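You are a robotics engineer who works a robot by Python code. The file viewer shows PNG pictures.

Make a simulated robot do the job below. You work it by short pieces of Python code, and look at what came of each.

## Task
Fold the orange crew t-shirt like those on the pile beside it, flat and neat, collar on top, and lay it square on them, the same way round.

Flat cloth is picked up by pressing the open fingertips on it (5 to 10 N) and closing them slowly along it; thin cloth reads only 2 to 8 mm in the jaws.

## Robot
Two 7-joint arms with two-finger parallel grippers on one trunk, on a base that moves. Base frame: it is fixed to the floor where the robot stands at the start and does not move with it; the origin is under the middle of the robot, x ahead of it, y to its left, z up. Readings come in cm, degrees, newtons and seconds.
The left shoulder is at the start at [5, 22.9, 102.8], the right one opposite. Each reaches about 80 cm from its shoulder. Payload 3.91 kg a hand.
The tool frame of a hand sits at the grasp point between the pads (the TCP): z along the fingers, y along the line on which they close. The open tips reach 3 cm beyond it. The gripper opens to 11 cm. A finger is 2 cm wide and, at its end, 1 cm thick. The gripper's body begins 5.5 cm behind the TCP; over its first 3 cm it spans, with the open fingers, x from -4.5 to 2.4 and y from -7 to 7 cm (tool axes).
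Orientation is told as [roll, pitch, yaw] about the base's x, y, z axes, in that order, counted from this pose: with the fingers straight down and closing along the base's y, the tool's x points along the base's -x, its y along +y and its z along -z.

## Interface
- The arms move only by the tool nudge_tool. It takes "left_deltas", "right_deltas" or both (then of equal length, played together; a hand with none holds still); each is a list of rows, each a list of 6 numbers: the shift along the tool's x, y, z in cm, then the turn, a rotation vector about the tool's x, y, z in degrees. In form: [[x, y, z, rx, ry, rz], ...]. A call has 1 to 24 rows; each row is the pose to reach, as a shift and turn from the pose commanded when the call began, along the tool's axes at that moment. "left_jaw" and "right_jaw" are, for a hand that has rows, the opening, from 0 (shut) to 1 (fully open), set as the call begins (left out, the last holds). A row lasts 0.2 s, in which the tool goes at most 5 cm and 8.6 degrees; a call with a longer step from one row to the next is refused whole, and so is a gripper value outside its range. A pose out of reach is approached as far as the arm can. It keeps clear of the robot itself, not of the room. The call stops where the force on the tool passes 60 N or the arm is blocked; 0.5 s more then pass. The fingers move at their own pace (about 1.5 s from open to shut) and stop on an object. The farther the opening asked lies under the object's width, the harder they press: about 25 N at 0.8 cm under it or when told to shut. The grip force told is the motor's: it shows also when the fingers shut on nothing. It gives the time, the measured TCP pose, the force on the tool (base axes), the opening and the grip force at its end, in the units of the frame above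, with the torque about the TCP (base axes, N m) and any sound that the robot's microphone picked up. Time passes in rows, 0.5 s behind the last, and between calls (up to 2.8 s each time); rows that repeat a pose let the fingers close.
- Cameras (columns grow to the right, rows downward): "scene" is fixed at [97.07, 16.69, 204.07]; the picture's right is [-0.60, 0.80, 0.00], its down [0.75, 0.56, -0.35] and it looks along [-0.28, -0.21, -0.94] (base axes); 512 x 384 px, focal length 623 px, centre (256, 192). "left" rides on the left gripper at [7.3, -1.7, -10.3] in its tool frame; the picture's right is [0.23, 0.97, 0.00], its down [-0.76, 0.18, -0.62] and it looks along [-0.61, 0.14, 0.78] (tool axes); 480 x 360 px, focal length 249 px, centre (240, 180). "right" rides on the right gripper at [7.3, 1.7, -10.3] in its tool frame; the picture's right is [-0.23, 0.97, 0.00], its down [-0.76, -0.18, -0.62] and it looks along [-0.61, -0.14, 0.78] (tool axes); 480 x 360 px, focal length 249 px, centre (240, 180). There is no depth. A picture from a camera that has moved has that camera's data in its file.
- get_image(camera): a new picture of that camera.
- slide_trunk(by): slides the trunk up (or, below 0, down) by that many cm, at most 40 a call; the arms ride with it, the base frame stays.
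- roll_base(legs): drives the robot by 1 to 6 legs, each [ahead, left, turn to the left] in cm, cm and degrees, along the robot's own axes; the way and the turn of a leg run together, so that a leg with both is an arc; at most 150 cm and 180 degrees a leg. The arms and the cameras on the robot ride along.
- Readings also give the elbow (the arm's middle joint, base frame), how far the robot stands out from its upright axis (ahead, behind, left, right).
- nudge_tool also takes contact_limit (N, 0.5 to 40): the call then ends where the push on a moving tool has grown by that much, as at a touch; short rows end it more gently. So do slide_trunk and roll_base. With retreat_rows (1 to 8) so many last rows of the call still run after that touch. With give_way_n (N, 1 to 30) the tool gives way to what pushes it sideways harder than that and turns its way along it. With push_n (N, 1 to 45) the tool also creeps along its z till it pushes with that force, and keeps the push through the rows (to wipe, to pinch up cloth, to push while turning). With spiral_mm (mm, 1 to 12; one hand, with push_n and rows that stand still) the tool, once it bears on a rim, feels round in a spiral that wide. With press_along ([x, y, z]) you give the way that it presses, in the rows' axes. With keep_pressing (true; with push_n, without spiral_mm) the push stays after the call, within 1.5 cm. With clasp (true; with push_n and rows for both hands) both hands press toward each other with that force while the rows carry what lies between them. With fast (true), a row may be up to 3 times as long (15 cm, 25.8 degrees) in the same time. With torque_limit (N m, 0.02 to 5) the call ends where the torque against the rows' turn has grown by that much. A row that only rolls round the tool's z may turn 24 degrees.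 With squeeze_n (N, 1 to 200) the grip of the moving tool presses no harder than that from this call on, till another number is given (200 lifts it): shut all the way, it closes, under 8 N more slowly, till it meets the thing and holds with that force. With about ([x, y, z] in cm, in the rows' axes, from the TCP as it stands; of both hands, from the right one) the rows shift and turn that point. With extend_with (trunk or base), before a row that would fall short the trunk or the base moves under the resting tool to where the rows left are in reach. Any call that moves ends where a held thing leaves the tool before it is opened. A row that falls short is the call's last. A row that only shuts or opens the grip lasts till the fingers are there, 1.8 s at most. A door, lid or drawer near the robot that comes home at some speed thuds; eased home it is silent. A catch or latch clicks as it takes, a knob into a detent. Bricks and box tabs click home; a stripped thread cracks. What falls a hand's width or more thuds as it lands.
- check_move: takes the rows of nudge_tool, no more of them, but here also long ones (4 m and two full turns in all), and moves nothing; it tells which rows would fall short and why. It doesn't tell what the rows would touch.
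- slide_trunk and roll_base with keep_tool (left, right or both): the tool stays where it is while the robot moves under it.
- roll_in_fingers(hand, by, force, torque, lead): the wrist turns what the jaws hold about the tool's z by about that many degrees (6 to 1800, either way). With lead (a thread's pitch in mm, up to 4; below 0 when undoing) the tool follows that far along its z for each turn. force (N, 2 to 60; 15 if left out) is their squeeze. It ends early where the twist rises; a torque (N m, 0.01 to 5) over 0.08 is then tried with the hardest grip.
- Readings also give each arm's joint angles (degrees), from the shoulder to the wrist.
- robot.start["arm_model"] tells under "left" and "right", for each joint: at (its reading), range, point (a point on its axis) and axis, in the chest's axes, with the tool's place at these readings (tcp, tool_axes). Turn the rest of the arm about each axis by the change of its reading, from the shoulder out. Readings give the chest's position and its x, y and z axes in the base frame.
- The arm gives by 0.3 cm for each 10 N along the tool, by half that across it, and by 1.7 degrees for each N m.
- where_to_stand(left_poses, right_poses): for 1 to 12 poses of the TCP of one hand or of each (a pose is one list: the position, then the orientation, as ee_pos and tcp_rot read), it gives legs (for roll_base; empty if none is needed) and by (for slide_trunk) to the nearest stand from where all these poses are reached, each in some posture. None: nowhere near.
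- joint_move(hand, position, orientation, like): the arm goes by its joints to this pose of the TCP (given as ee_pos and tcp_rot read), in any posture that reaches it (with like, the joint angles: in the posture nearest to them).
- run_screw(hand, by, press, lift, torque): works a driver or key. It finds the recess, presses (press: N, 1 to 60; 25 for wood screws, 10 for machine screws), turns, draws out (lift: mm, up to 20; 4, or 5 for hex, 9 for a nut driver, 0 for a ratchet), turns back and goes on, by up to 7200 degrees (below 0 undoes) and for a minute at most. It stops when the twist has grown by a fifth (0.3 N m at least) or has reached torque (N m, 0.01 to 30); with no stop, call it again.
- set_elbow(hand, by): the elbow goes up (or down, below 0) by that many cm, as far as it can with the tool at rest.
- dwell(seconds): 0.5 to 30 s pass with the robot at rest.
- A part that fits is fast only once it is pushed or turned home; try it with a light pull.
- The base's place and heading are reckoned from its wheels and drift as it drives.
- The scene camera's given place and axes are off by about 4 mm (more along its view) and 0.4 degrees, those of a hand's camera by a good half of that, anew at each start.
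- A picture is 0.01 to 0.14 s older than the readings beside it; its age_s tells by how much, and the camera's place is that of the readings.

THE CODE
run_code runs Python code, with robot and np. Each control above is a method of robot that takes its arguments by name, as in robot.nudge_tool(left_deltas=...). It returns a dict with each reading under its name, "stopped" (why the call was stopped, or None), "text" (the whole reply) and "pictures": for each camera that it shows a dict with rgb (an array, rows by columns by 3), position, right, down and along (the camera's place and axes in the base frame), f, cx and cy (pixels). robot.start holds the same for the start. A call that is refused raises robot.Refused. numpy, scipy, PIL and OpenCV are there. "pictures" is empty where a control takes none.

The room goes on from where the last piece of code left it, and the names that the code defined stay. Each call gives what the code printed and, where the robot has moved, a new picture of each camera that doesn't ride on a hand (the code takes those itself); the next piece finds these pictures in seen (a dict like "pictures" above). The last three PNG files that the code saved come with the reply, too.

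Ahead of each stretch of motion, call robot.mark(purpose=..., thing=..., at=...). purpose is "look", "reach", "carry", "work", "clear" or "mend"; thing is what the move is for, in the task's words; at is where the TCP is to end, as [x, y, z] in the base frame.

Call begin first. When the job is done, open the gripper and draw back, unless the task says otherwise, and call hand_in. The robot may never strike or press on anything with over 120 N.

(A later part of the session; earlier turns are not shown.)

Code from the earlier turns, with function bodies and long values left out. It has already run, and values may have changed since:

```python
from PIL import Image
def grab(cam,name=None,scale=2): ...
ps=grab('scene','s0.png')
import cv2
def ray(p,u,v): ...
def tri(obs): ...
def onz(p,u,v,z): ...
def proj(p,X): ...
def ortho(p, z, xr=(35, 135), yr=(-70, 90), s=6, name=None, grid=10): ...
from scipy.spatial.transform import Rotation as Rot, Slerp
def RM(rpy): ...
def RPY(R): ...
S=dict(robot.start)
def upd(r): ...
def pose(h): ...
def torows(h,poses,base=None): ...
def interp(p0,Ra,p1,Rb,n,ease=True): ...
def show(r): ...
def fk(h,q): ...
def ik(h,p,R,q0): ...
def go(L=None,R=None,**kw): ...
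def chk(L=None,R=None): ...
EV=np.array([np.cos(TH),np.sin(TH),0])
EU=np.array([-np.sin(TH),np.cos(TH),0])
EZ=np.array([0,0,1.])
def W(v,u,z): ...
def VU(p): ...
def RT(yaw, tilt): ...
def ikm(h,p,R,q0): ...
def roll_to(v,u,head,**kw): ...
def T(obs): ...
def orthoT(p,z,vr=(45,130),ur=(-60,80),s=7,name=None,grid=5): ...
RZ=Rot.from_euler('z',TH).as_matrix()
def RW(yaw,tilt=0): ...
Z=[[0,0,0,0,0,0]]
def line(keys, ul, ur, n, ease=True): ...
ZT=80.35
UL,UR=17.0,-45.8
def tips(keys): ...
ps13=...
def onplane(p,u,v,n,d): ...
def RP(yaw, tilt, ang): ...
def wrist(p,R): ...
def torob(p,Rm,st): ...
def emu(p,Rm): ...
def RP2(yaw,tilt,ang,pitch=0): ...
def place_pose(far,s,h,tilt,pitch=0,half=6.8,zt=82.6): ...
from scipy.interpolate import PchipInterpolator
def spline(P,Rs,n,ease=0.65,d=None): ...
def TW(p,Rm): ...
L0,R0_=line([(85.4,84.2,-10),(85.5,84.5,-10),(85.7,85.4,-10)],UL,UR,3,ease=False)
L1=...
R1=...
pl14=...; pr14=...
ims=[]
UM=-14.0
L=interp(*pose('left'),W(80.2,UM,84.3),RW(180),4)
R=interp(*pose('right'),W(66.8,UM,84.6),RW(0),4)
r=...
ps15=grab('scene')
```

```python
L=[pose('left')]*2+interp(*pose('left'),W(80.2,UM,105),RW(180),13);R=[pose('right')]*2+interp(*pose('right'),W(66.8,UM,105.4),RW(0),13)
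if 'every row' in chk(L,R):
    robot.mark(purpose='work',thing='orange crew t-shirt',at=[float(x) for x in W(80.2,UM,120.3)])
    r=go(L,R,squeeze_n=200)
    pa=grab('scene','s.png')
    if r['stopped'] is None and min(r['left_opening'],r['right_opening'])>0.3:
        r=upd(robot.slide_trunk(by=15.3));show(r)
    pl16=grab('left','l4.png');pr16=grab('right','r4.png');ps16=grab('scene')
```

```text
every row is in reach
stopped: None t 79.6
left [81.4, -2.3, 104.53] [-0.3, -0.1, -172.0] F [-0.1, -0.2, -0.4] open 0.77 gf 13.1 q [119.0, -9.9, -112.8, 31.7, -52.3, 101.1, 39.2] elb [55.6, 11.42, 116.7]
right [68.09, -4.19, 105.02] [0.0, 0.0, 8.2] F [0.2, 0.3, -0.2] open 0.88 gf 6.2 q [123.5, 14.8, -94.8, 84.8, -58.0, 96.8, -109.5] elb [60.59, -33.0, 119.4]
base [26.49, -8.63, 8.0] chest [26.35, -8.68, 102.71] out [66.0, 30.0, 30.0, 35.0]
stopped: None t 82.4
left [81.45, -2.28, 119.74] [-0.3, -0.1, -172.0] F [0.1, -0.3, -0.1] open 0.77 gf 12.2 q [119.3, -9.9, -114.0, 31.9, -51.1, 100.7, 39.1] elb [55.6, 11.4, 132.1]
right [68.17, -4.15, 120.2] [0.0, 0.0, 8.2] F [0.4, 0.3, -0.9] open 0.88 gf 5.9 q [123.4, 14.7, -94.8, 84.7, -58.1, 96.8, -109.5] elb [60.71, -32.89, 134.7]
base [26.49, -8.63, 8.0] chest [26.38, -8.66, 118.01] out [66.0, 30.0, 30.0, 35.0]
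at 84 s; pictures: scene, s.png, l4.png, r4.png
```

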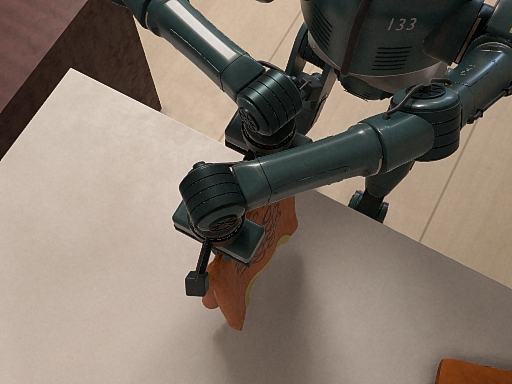

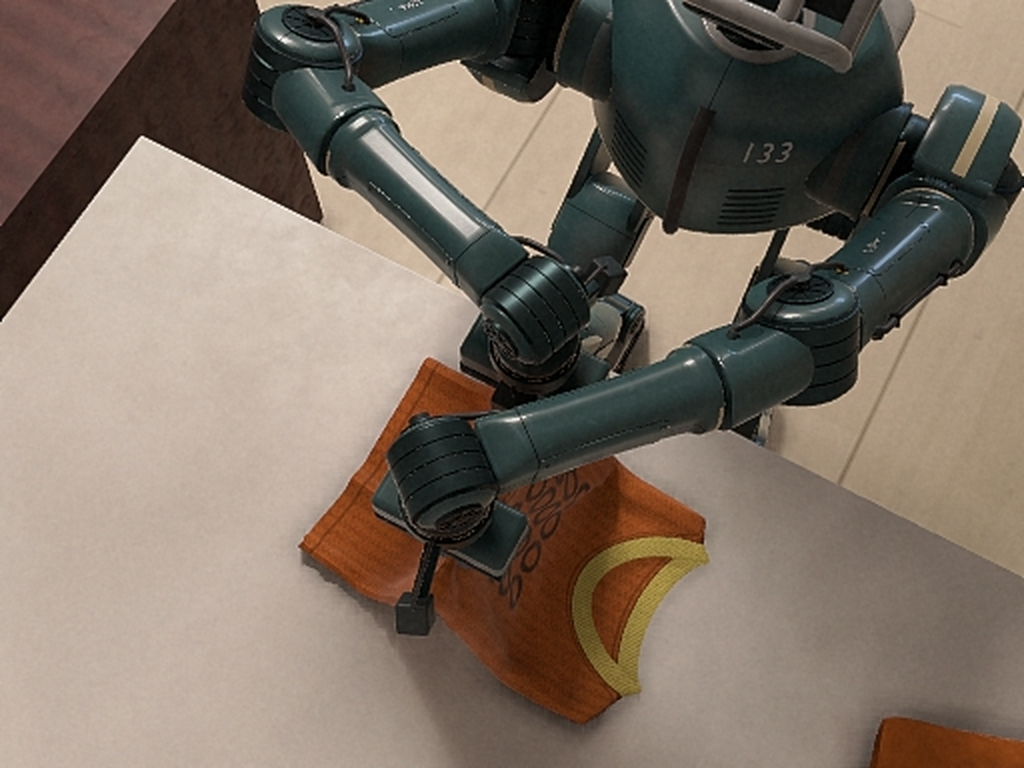

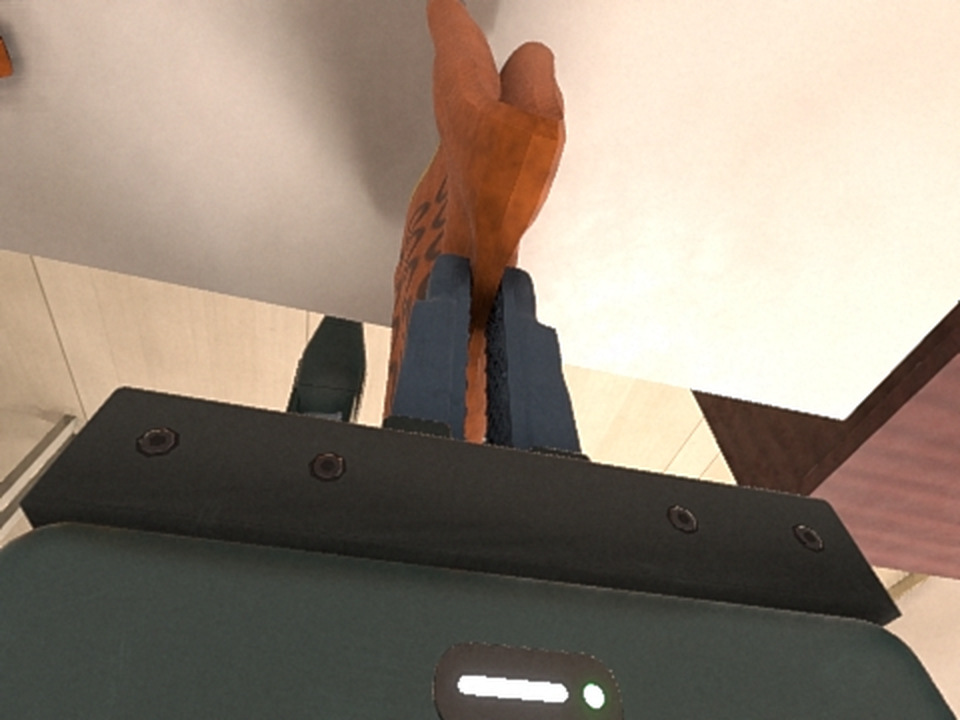

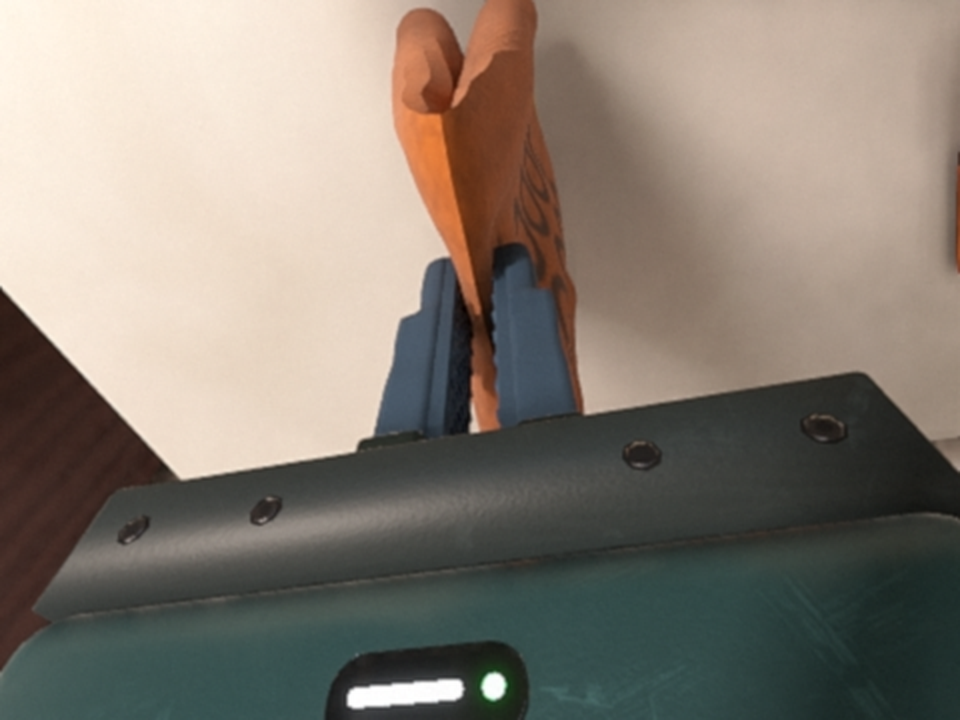

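```python
ST=(34,43.5,-10,118)
def relpose(hand,k):
    p,Rm=place_pose(hand=='left',*k,half=6.7)
    if hand=='right': p=p+[0,0,0.4]
    return emu(*torob(p,Rm,ST))
k0=(38,37.5,25,3)
pL,RL=pose('left');pR,RR=pose('right');tL=relpose('left',k0);tR=relpose('right',k0)
# move as one rigid pair
n=18;c0=(pL+pR)/2;c1=(tL[0]+tR[0])/2;d0=pL-pR;d1=tL[0]-tR[0]
slL=Slerp([0,1],Rot.from_matrix([RL,tL[1]]));slR=Slerp([0,1],Rot.from_matrix([RR,tR[1]]))
L=[];R=[]
for i in range(1,n+1):
    t=i/n;t=0.2*t+0.8*t*t*(3-2*t);c=c0+(c1-c0)*t;c[2]=c0[2]+(c1[2]-c0[2])*min(1,2.5*t)
    d=d0+(d1-d0)*t;d*=np.linalg.norm(d0)/np.linalg.norm(d)
    L.append((c+d/2,slL(t).as_matrix()));R.append((c-d/2,slR(t).as_matrix()))
print(VU(tL[0]),VU(tR[0]),np.linalg.norm(d0),np.linalg.norm(d1))
if 'every row' in chk(L,R):
    robot.mark(purpose='carry',thing='orange crew t-shirt',at=[float(x) for x in TW(*place_pose(True,*k0))[0]])
    r=go(L,R)
    pa=grab('scene','s.png')
```

```text
[ 65.81652336  19.64859352 122.81615405] [ 53.88982993  13.53932528 123.21911171] 13.41890084917539 13.406399568266057
every row is in reach
stopped: None t 87.8
left [62.1, 28.92, 122.8] [-24.9, 2.8, -145.7] F [0.3, 0.0, -0.6] open 0.73 gf 11.3 q [148.9, 40.2, -132.3, 94.5, -63.0, 111.6, 61.8] elb [39.1, 35.41, 138.4]
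right [51.32, 21.19, 123.24] [24.9, -2.6, 33.9] F [-1.6, 1.6, -0.8] open 0.88 gf 5.4 q [121.5, -19.8, -79.2, 62.8, -53.7, 78.9, -117.9] elb [56.69, -15.0, 133.19]
base [26.49, -8.63, 8.0] chest [26.35, -8.66, 118.01] out [51.0, 30.0, 49.0, 30.0]
at 89 s; pictures: scene, s.png
```

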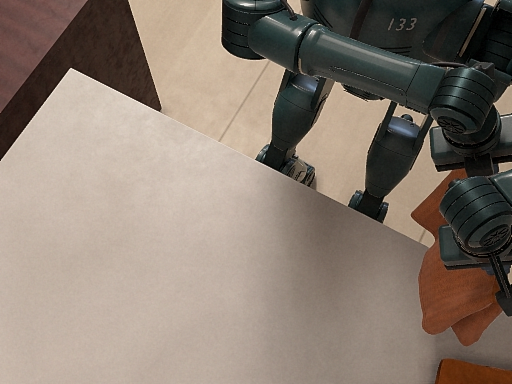

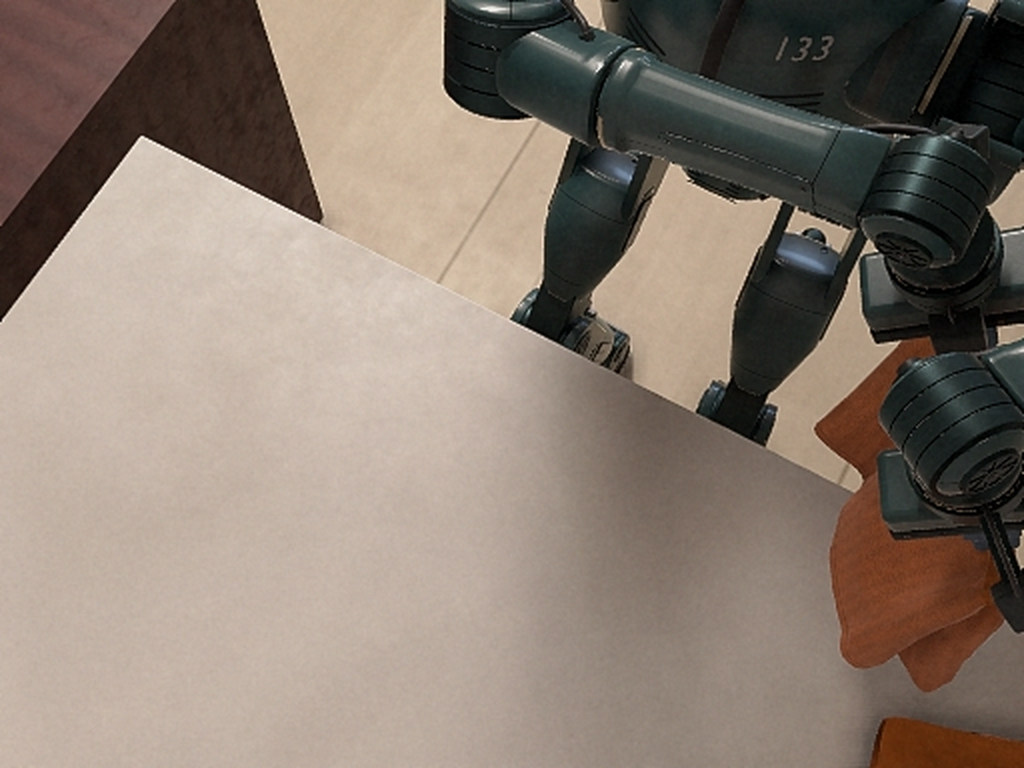

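```python
pl17=grab('left');pr17=grab('right')
robot.mark(purpose='carry',thing='orange crew t-shirt',at=[float(x) for x in TW(*place_pose(True,*k0))[0]])
r=roll_to(ST[0],ST[1],8.3+ST[2])
print(VU(S['chest position']),VU(S['left_ee_pos']),VU(S['right_ee_pos']))
pl18=grab('left','l4.png');pr18=grab('right','r4.png')
a=orthoT(pl18,82.6,vr=(48,108),ur=(20,85),s=8);b=orthoT(pr18,82.6,vr=(48,108),ur=(20,85),s=8)
Image.fromarray(np.hstack([a,b])).save('o.png')
```

```text
leg [ 4.  56.5 -9.7]
stopped: None t 95.0
left [69.67, 78.72, 122.8] [-25.0, 2.8, -156.0] F [0.2, -0.4, -0.2] open 0.73 gf 11.5 q [148.8, 40.2, -132.3, 94.5, -62.9, 111.6, 61.9] elb [48.2, 89.2, 138.4]
right [57.68, 73.09, 123.25] [24.9, -2.6, 23.7] F [-1.2, 1.8, -1.1] open 0.88 gf 5.2 q [121.5, -19.7, -79.2, 62.8, -53.7, 78.9, -117.9] elb [56.49, 36.48, 133.2]
base [27.71, 48.33, -2.1] chest [27.77, 48.18, 118.03] out [51.0, 30.0, 49.0, 30.0]
[ 34.43421293  43.66658082 118.03      ] [ 80.30398187  67.83817359 122.8       ] [ 67.62684224  63.99797425 123.25      ]
at 96 s; pictures: scene, l4.png, r4.png, o.png
```

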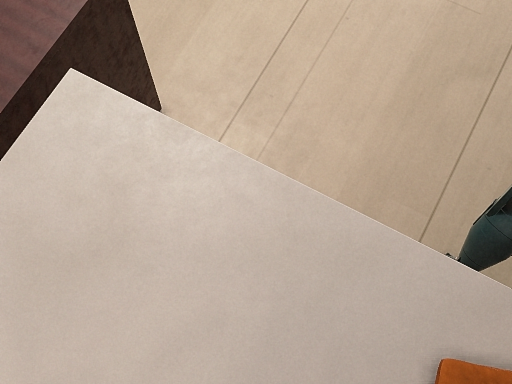

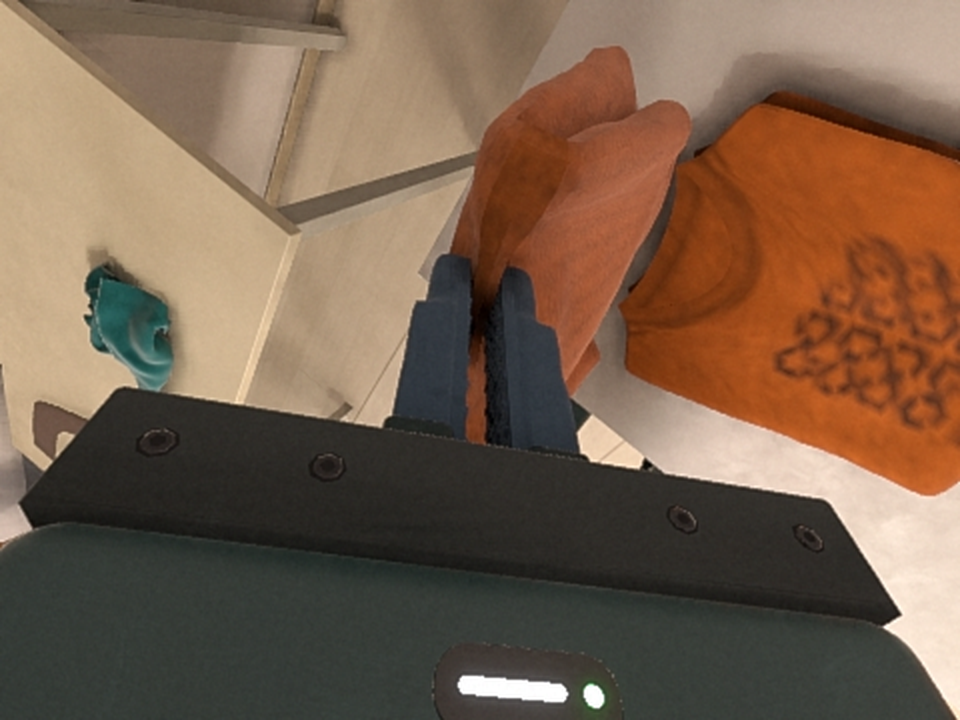

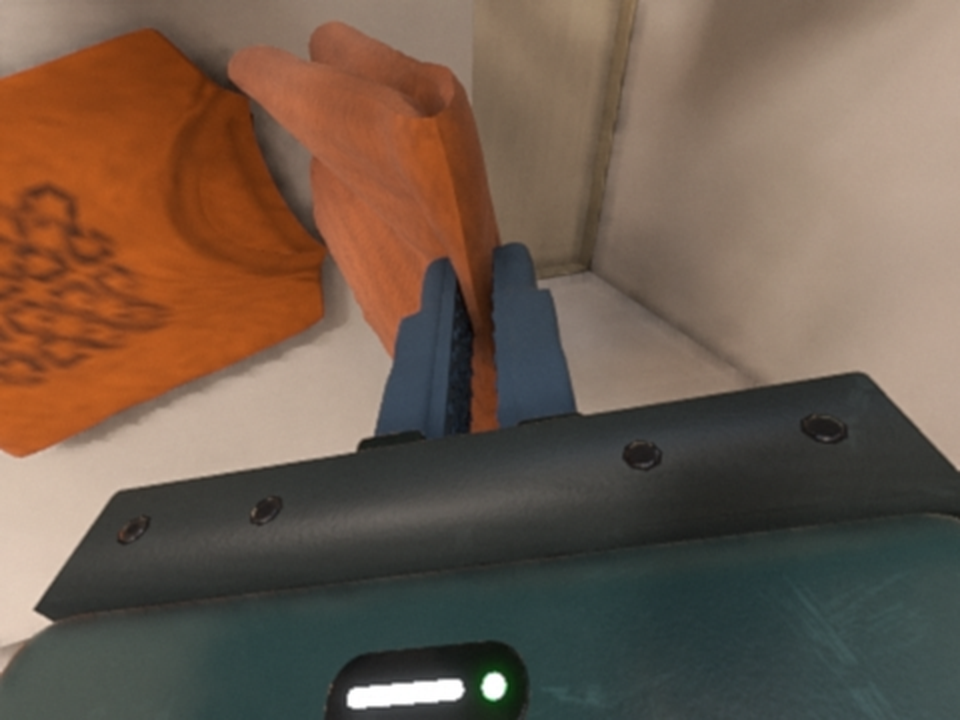

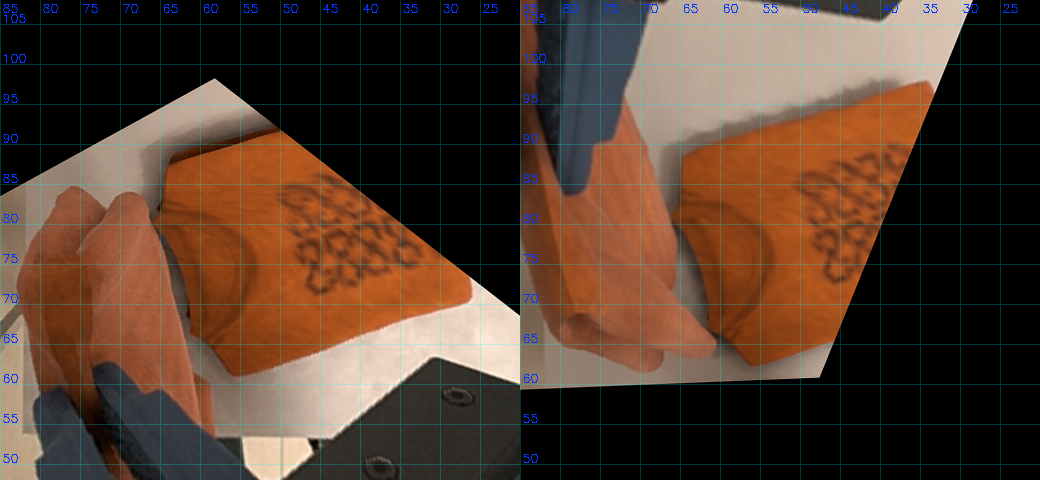

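```python
nl=T([(pl18,627,368),(pr18,152,28)]);fl=T([(pl18,760,103),(pr18,324,315)]);print(nl,fl)
print('neck',T([(pl18,620,308),(pr18,247,93)]),T([(pl18,680,165),(pr18,326,247)]))
print('circle',T([(pl18,800,362),(pr18,45,205)]),T([(pl18,872,258),(pr18,140,312)]))
for z in(82.6,83,83.4): print(z,VU(onz(pl18,935/2,495/2,z)).round(1),VU(onz(pr18,20/2,457/2,z)).round(1))
print('hem corners',T([(pl18,598,352),(pr18,232,62)]),T([(pl18,688,115),(pr18,325,245)]))
print('table edge',VU(onz(pl18,600/2,420/2,80.3)).round(1),VU(onz(pl18,660/2,470/2,80.3)).round(1))
```

```text
(array([62.1, 56.2, 84.2]), [0.09, 0.09]) (array([87.3, 64.3, 84.4]), [0.29, 0.29])
neck (array([66.5, 61.3, 83.3]), [0.23, 0.23]) (array([80.4, 65.9, 83. ]), [0.14, 0.14])
circle (array([73.7, 45.5, 84.4]), [0.01, 0.01]) (array([83.7, 48.9, 84.3]), [0.06, 0.06])
82.6 [71.  26.1 82.6] [97.8 34.2 82.6]
83 [71.1 26.5 83. ] [97.5 34.4 83. ]
83.4 [71.3 26.8 83.4] [97.2 34.6 83.4]
hem corners (array([63.9, 60.6, 89. ]), [0.15, 0.15]) (array([83.3, 67.6, 74.6]), [0.51, 0.51])
table edge [51.9 53.1 80.3] [51.6 43.3 80.3]
at 96 s; pictures: none, as the robot has not moved
```

```python
ANG=17.7;PA=np.radians(ANG);av=np.array([-np.sin(PA),np.cos(PA)]);bv=np.array([np.cos(PA),np.sin(PA)]);PF=np.array([84.15,30.95]);ZP=84.0
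def pp(hand,s,h,tilt,pitch,b=0,half=6.7):
    far=hand=='left';Rm=RP2(180 if far else 0,tilt,ANG,pitch);c=PF+av*s+bv*(b+(half if far else -half))
    return TW(np.r_[c,ZP+h+(0 if far else 0.3)]-3*Rm[:,2],Rm)
def stroke(keys,n,ease=0.5):
    K=np.array(keys,float);d=np.r_[0,np.cumsum(np.linalg.norm(np.diff(K[:,:2],axis=0),axis=1))];f=PchipInterpolator(d/d[-1],K);L=[];R=[]
    for i in range(1,n+1):
        t=i/n;t=(1-ease)*t+ease*t*t*(3-2*t);k=f(t);L.append(pp('left',*k));R.append(pp('right',*k))
    return L,R
def sb(p): q=VU(p);d=q[:2]-PF;return np.array([d@av,d@bv,q[2]-ZP]).round(1)
for h in('left','right'): p,Rm=pose(h);print(h,sb(p+3*Rm[:,2]))
L,R=stroke([(37.8,36.1,25,3),(36,32.3,24,3),(18.5,16.8,19,5),(6.5,5.8,15,6.5),(1.0,1.3,14,7)],24)
if 'every row' in chk(L,R):
    robot.mark(purpose='carry',thing='orange crew t-shirt',at=[float(x) for x in L[-1][0]])
    r=go(L,R)
    pl19=grab('left','l4.png');pr19=grab('right','r4.png');ps19=grab('scene','s.png')
```

```text
left [37.6  7.7 36.1]
right [37.8 -5.5 36.5]
every row is in reach
stopped: None t 102.3
left [84.46, 45.8, 88.18] [-14.1, 6.6, -155.8] F [-1.1, 0.6, 0.8] open 0.75 gf 12.0 q [84.9, -16.7, -120.0, 26.9, -77.6, 84.0, 70.7] elb [62.2, 59.31, 114.4]
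right [72.24, 40.03, 88.56] [14.2, -6.8, 24.4] F [-1.5, 3.6, 2.5] open 0.75 gf 22.5 q [92.1, 29.8, -113.4, 98.2, -83.7, 53.4, -143.0] elb [59.2, 10.3, 118.29]
base [27.71, 48.34, -2.1] chest [27.73, 48.23, 118.08] out [65.0, 30.0, 30.0, 44.0]
at 102 s; pictures: scene, l4.png, r4.png, s.png
```

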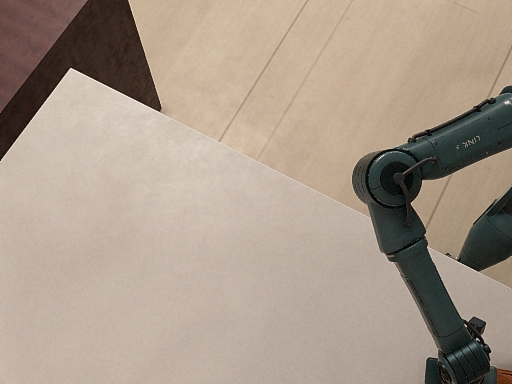

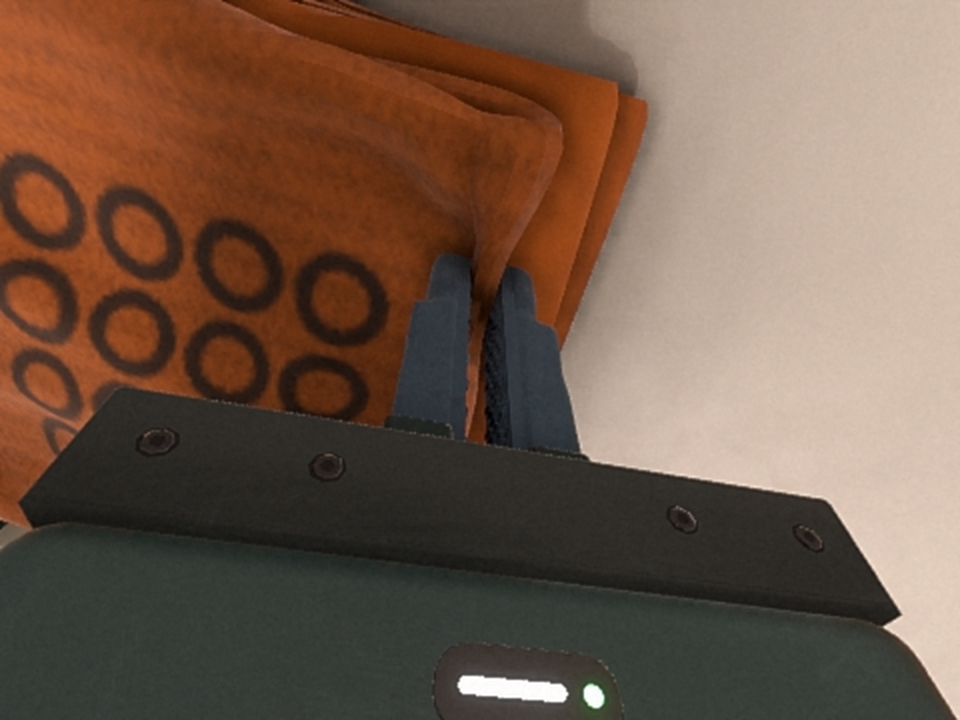

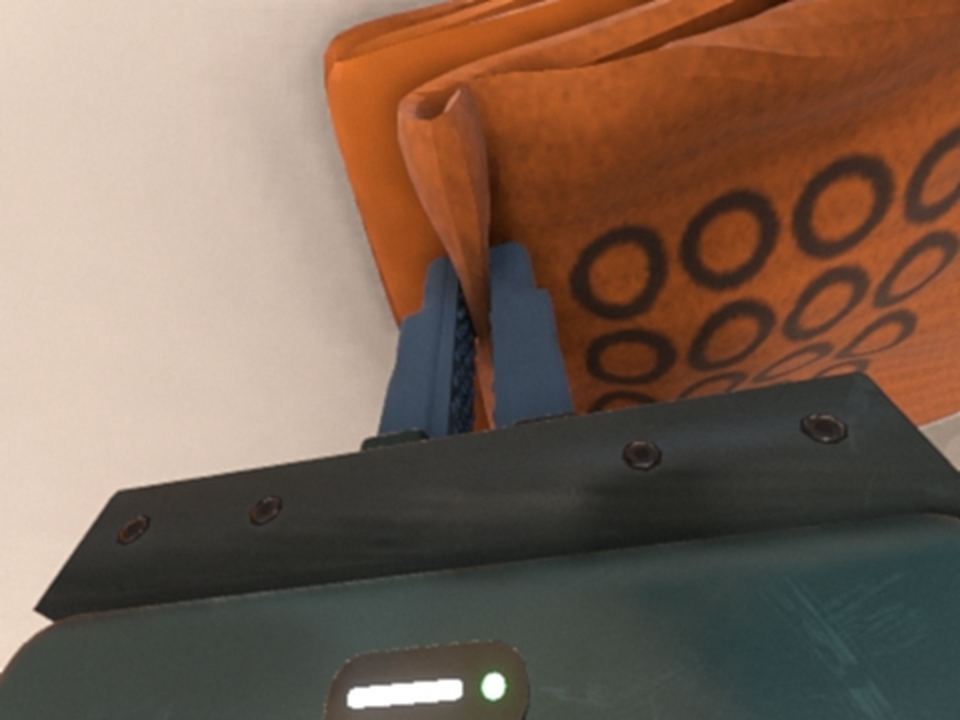

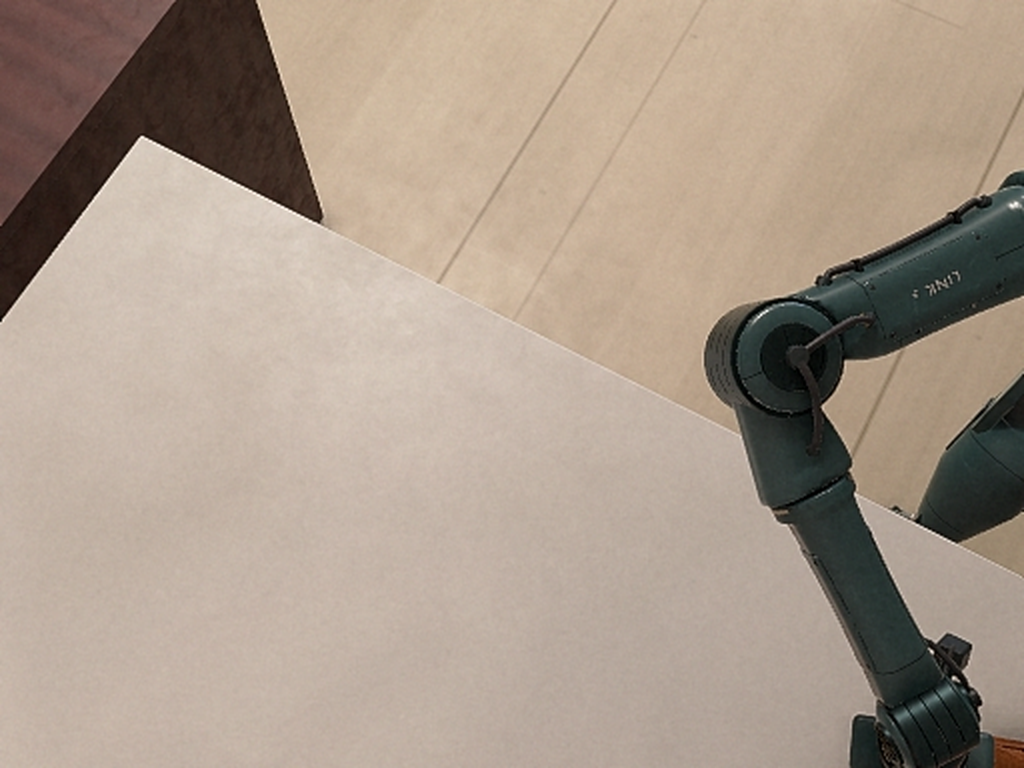

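```python
def orthoP(p,z,sr=(-8,44),br=(-20,20),s=14,grid=2,name=None):
    bs=np.arange(br[1],br[0],-1/s); ss=np.arange(sr[1],sr[0],-1/s)
    B,Ss=np.meshgrid(bs,ss,indexing='ij')
    Q=PF+Ss[...,None]*av+B[...,None]*bv
    P=Q[...,:1]*EV+Q[...,1:]*EU+z*EZ
    uv=proj(p,P).astype(np.float32);uv[((P-p['position'])@p['along'])<=0.5]=-10
    im=cv2.remap(np.ascontiguousarray(p['rgb']),uv[...,0]-0.5,uv[...,1]-0.5,cv2.INTER_CUBIC)
    ov=im.copy()
    for x in range(int(np.ceil(br[0]/grid)*grid),int(br[1])+1,grid):
        r=int(round((br[1]-x)*s)); cv2.line(ov,(0,r),(im.shape[1],r),(0,255,255),1)
        for I in(im,ov): cv2.putText(I,str(x),(2,r-2),0,0.35,(0,60,255),1)
    for y in range(int(np.ceil(sr[0]/grid)*grid),int(sr[1])+1,grid):
        c=int(round((sr[1]-y)*s)); cv2.line(ov,(c,0),(c,im.shape[0]),(0,255,255),1)
        for I in(im,ov): cv2.putText(I,str(y),(c+2,12),0,0.35,(0,60,255),1)
    im=cv2.addWeighted(im,0.85,ov,0.15,0)
    if name: Image.fromarray(im).save(name)
    return im
def TS(obs):
    X,e=tri([(p,u/2,v/2) for p,u,v in obs]);return sb(X),e
print('far-right',TS([(pl19,618,82),(pr18,20,457)]),'near-right',TS([(pr19,328,66),(pl18,935,495)]))
a=orthoP(pl19,83.6,sr=(-8,30));b=orthoP(pr19,83.6,sr=(-8,30));c=orthoP(pl19,86,sr=(-8,30));d=orthoP(pr19,86,sr=(-8,30))
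Image.fromarray(np.vstack([np.hstack([a,b]),np.hstack([c,d])])).save('o.png')
for h in('left','right'): p,Rm=pose(h);print(h,sb(p+3*Rm[:,2]))
```

```text
far-right (array([-0.8, 13.1, -0.5]), [0.54, 0.54]) near-right (array([ -0.4, -13.2,  -0.5]), [0.51, 0.51])
left [1.  6.8 1.3]
right [ 1.1 -6.7  1.7]
at 102 s; pictures: o.png
```

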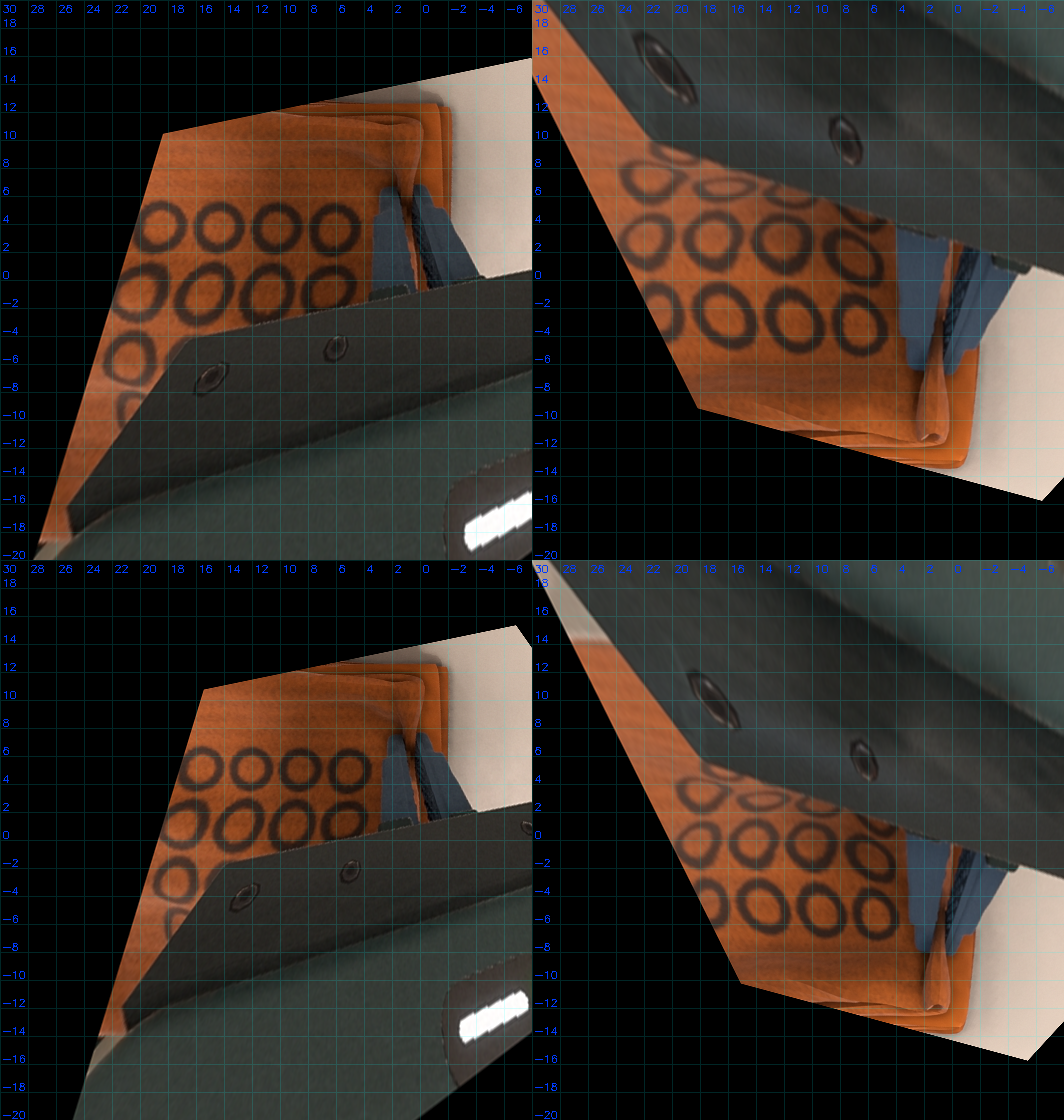

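```python
ks=[(0.6,1.3,14,7.5),(0.2,1.5,14,8),(-0.3,2.1,14,8),(-0.6,3.4,13,8),(-0.6,5.5,12,8),(0.2,8.5,10,7)]
L=[pp('left',*k) for k in ks];R=[pp('right',*k) for k in ks]
tL=pp('left',19,24,0,0,b=3);tR=pp('right',15,24,0,0,b=-6)
L2=interp(*L[-1],*tL,9);R2=interp(*R[-1],*tR,9)
if 'every row' in chk(L+L2,R+R2):
    robot.mark(purpose='clear',thing='orange crew t-shirt',at=[float(x) for x in tL[0]])
    go(L,R,left_jaw=0.3,right_jaw=0.3)
    pl20=grab('left');pr20=grab('right')
    go(interp(*pose('left'),*tL,9),interp(*pose('right'),*tR,9),left_jaw=1,right_jaw=1)
    pl21=grab('left','l4.png');pr21=grab('right','r4.png')
    a=orthoP(pl21,85.5,s=12);b=orthoP(pr21,85.5,s=12);c=orthoP(pl20,85.5,s=12);d=orthoP(pr20,85.5,s=12)
    Image.fromarray(np.vstack([np.hstack([a,b]),np.hstack([c,d])])).save('o.png')
```

```text
every row is in reach
stopped: None t 104.5
left [84.58, 45.25, 95.38] [-10.0, 7.1, -154.9] F [0.0, -0.1, 0.2] open 3.34 gf 0.0 q [95.3, -10.3, -115.8, 41.2, -75.4, 84.9, 76.9] elb [63.39, 62.49, 120.0]
right [72.71, 39.28, 95.59] [10.2, -6.7, 24.4] F [-1.0, 1.0, -0.1] open 3.34 gf 0.1 q [100.2, 31.1, -110.0, 101.7, -80.6, 62.3, -140.3] elb [58.6, 9.71, 122.2]
base [27.71, 48.34, -2.1] chest [27.76, 48.23, 118.08] out [65.0, 30.0, 30.0, 44.0]
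stopped: None t 106.8
left [79.28, 64.09, 111.02] [-0.1, -0.1, -154.1] F [-0.3, -0.2, 0.4] open 11.0 gf 0.1 q [116.5, 33.9, -108.0, 84.8, -68.1, 89.8, 75.5] elb [58.42, 85.7, 129.51]
right [60.63, 50.73, 111.23] [-0.4, -0.3, 26.1] F [0.1, -0.1, 0.3] open 11.0 gf 0.0 q [120.6, 9.5, -96.5, 105.0, -61.3, 82.0, -116.5] elb [58.5, 21.0, 133.61]
base [27.71, 48.34, -2.1] chest [27.77, 48.22, 118.08] out [59.0, 30.0, 46.0, 31.0]
at 107 s; pictures: scene, l4.png, r4.png, o.png
```

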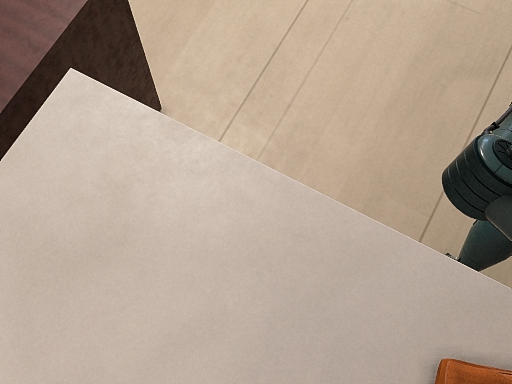

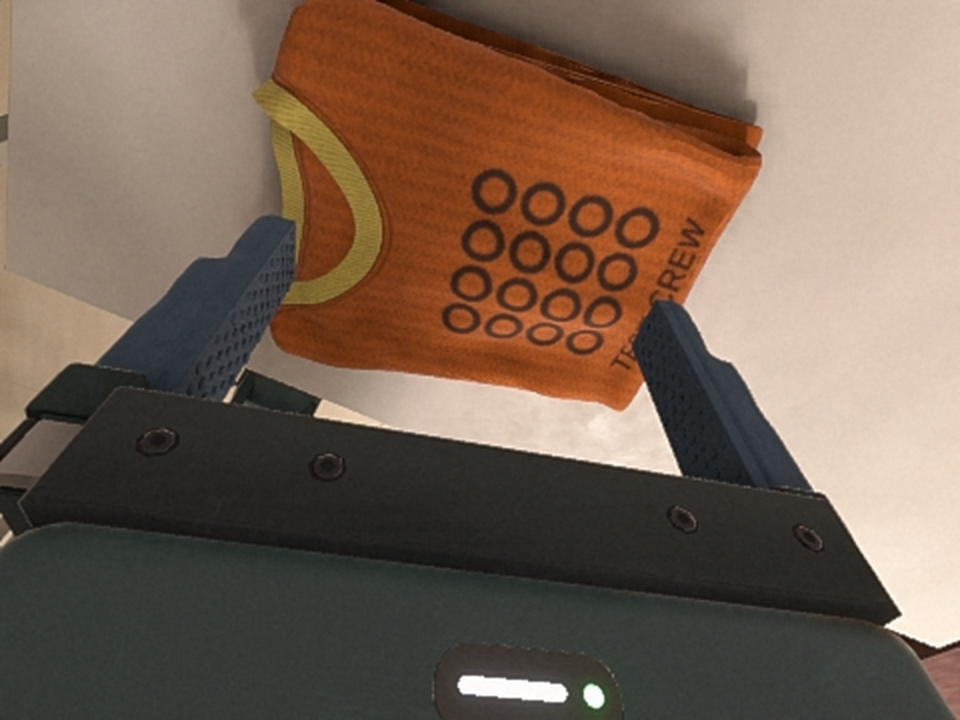

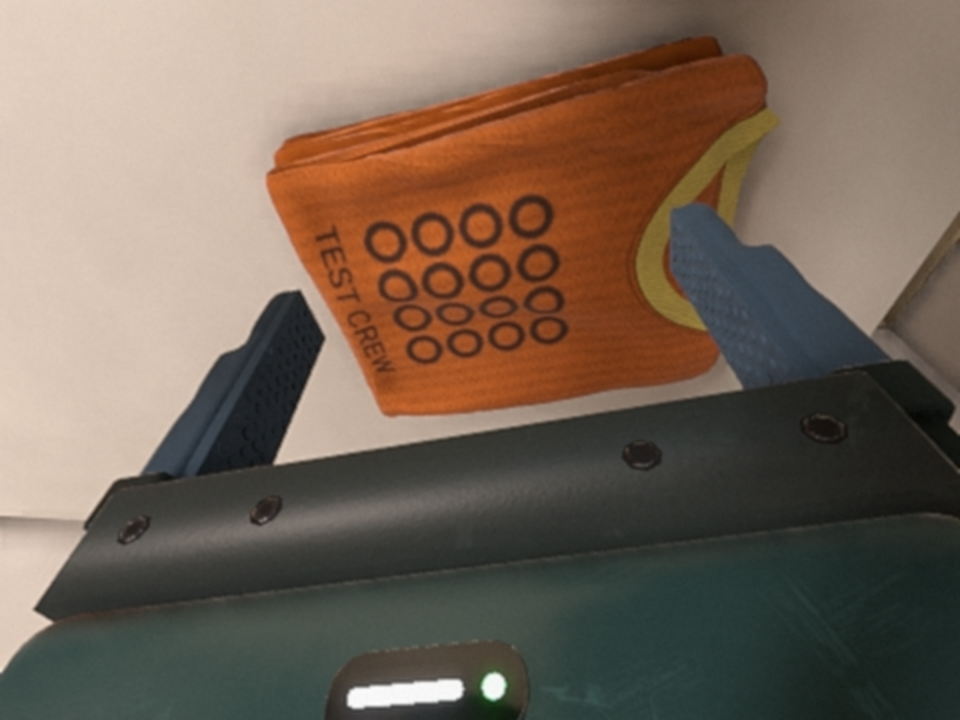

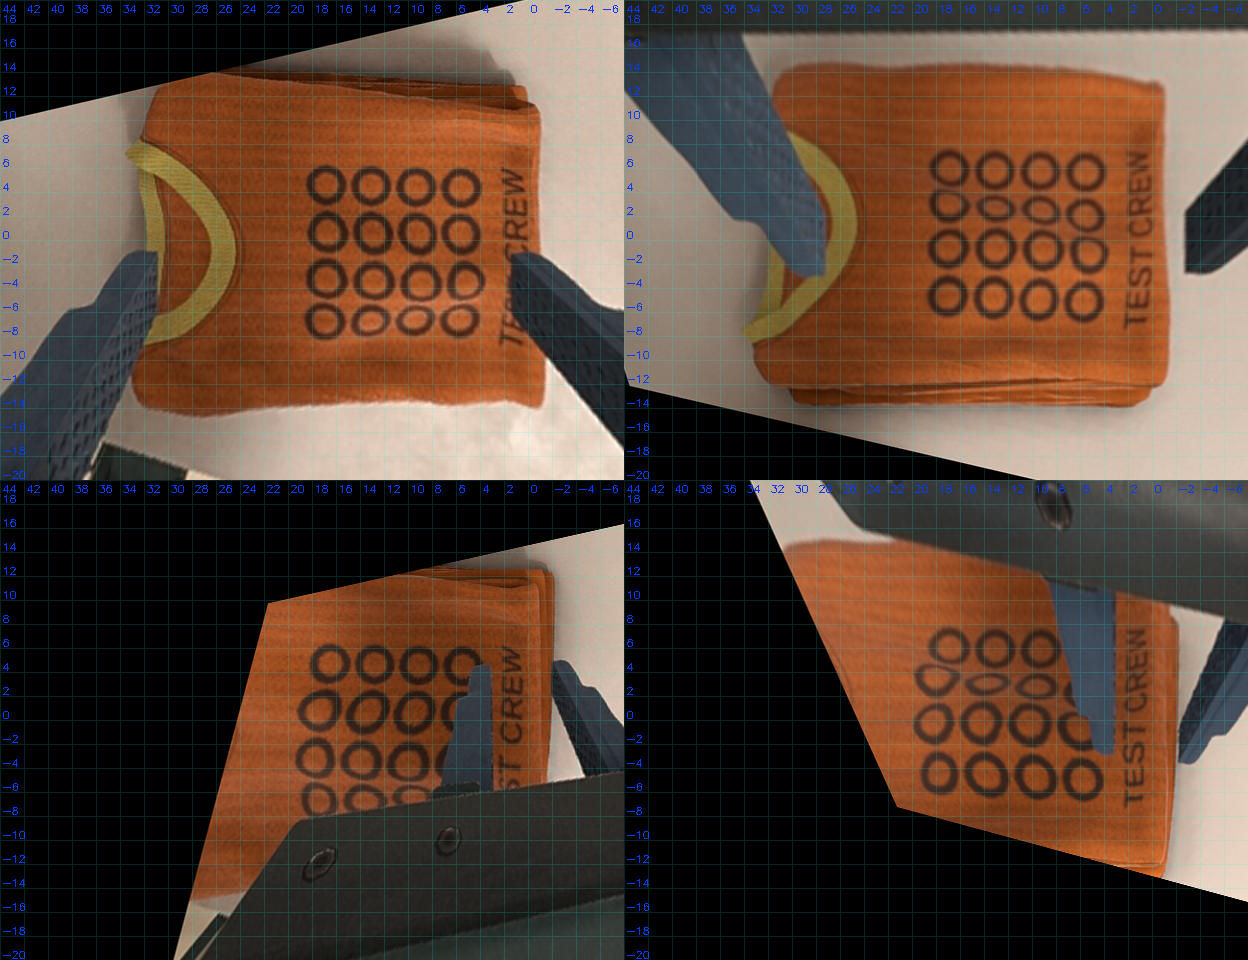

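```python
Lc=[[(494,191),(542,203),(590,216),(637,228)],[(482,241),(530,251),(574,261),(617,271)],[(471,284),(516,294),(560,304),(602,311)],[(461,318),(503,327),(544,334),(584,342)]]
Rc=[[(549,329),(506,336),(464,343),(424,349)],[(544,300),(497,307),(455,313),(412,317)],[(538,263),(489,272),(441,280),(397,286)],[(531,216),(481,225),(433,233),(385,242)]]
for a,b in zip(Lc,Rc): print([TS([(pl21,*x),(pr21,*y)])[0].tolist() for x,y in zip(a,b)])
print('fold corners',TS([(pl21,760,160),(pr21,386,415)]),TS([(pl21,624,410),(pr21,267,177)]))
print('shoulders',TS([(pl21,300,5),(pr21,712,368)]),TS([(pl21,278,345),(pr21,757,62)]))
print('front neck',TS([(pl21,383,235),(pr21,637,262)]))
f=grab('scene');print('pile corner shift px',np.abs(f['rgb'][350:,425:].astype(int)-ps['rgb'][350:,425:]).mean())
a=Image.fromarray(f['rgb']).crop((412,334,512,384)).resize((600,300),Image.BICUBIC);b=Image.fromarray(ps['rgb']).crop((412,334,512,384)).resize((600,300),Image.BICUBIC)
Image.fromarray(np.hstack([np.array(b),np.array(a)])).save('c.png')
Image.fromarray(np.vstack([np.array(Image.fromarray(pl21['rgb']).crop((120,0,400,110)).resize((1120,440),Image.BICUBIC)),np.array(Image.fromarray(pr21['rgb']).crop((120,5,400,115)).resize((1120,440),Image.BICUBIC))])).save('d.png')
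```

```text
[[17.0, 5.1, 2.6], [13.3, 5.0, 2.5], [9.6, 4.9, 2.6], [6.0, 4.8, 2.5]]
[[17.0, 1.6, 3.4], [13.2, 1.5, 3.2], [9.7, 1.4, 3.0], [6.0, 1.2, 2.7]]
[[17.0, -1.9, 3.7], [13.3, -2.0, 3.7], [9.6, -2.2, 3.6], [6.0, -2.2, 3.3]]
[[17.1, -5.5, 3.2], [13.5, -5.6, 3.2], [9.9, -5.7, 2.9], [6.2, -5.8, 2.8]]
fold corners (array([ 0.2, 11.3,  3.1]), [0.12, 0.12]) (array([ -0. , -12.2,   3.2]), [0.03, 0.03])
shoulders (array([30.6, 12.9,  2.3]), [0.2, 0.2]) (array([ 31.8, -11.9,   3.1]), [0.08, 0.08])
front neck (array([24.3,  0.1,  2.9]), [0.09, 0.09])
pile corner shift px 12.883592517466758
at 107 s; pictures: c.png, d.png
```

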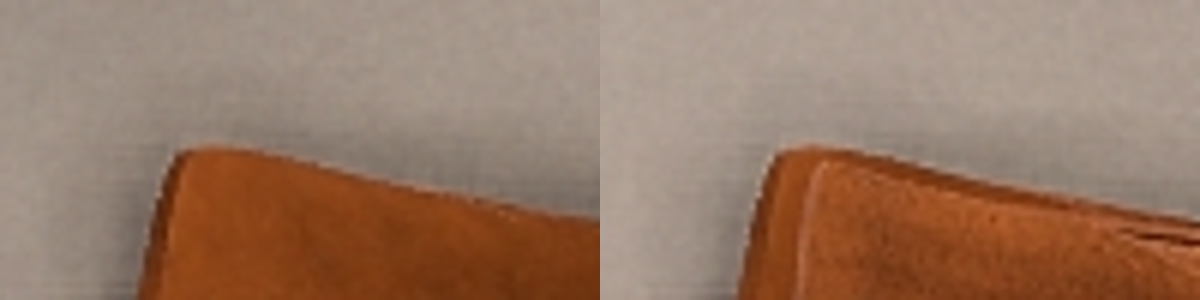

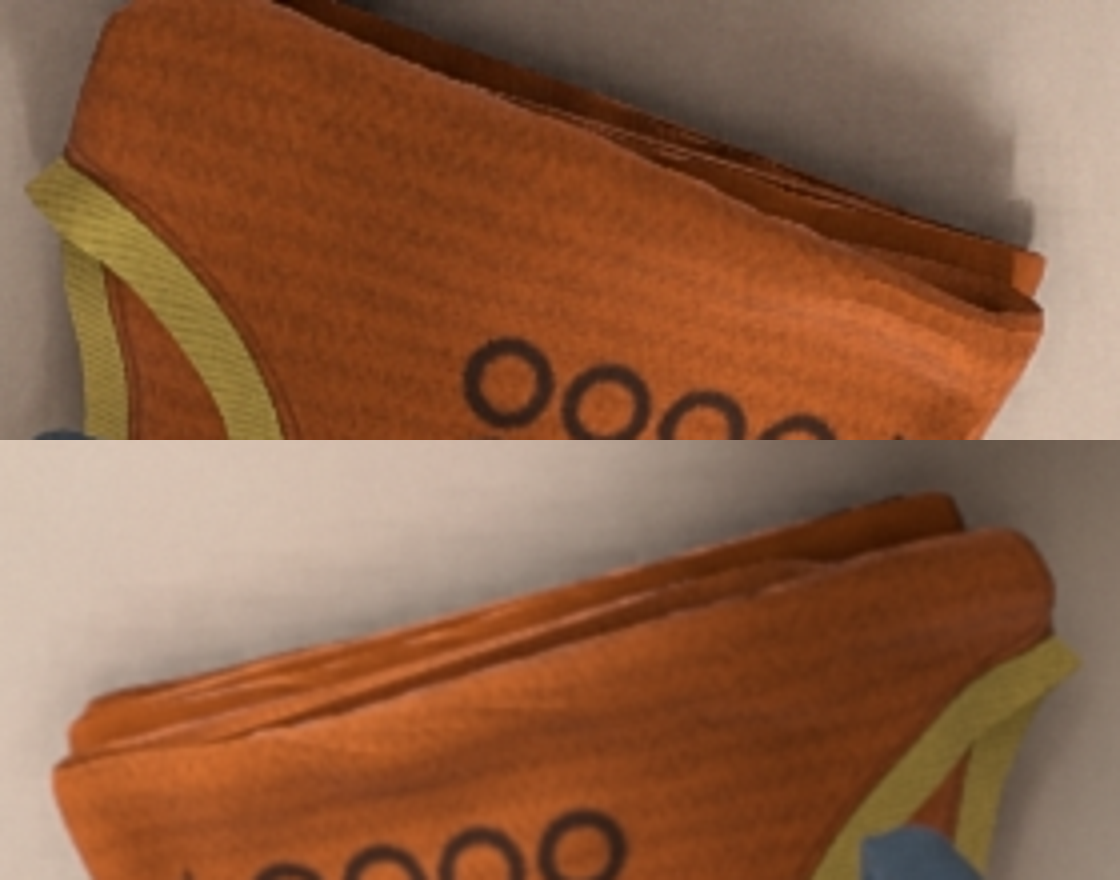

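Request:
hand_in()

```text
Handed in.
```

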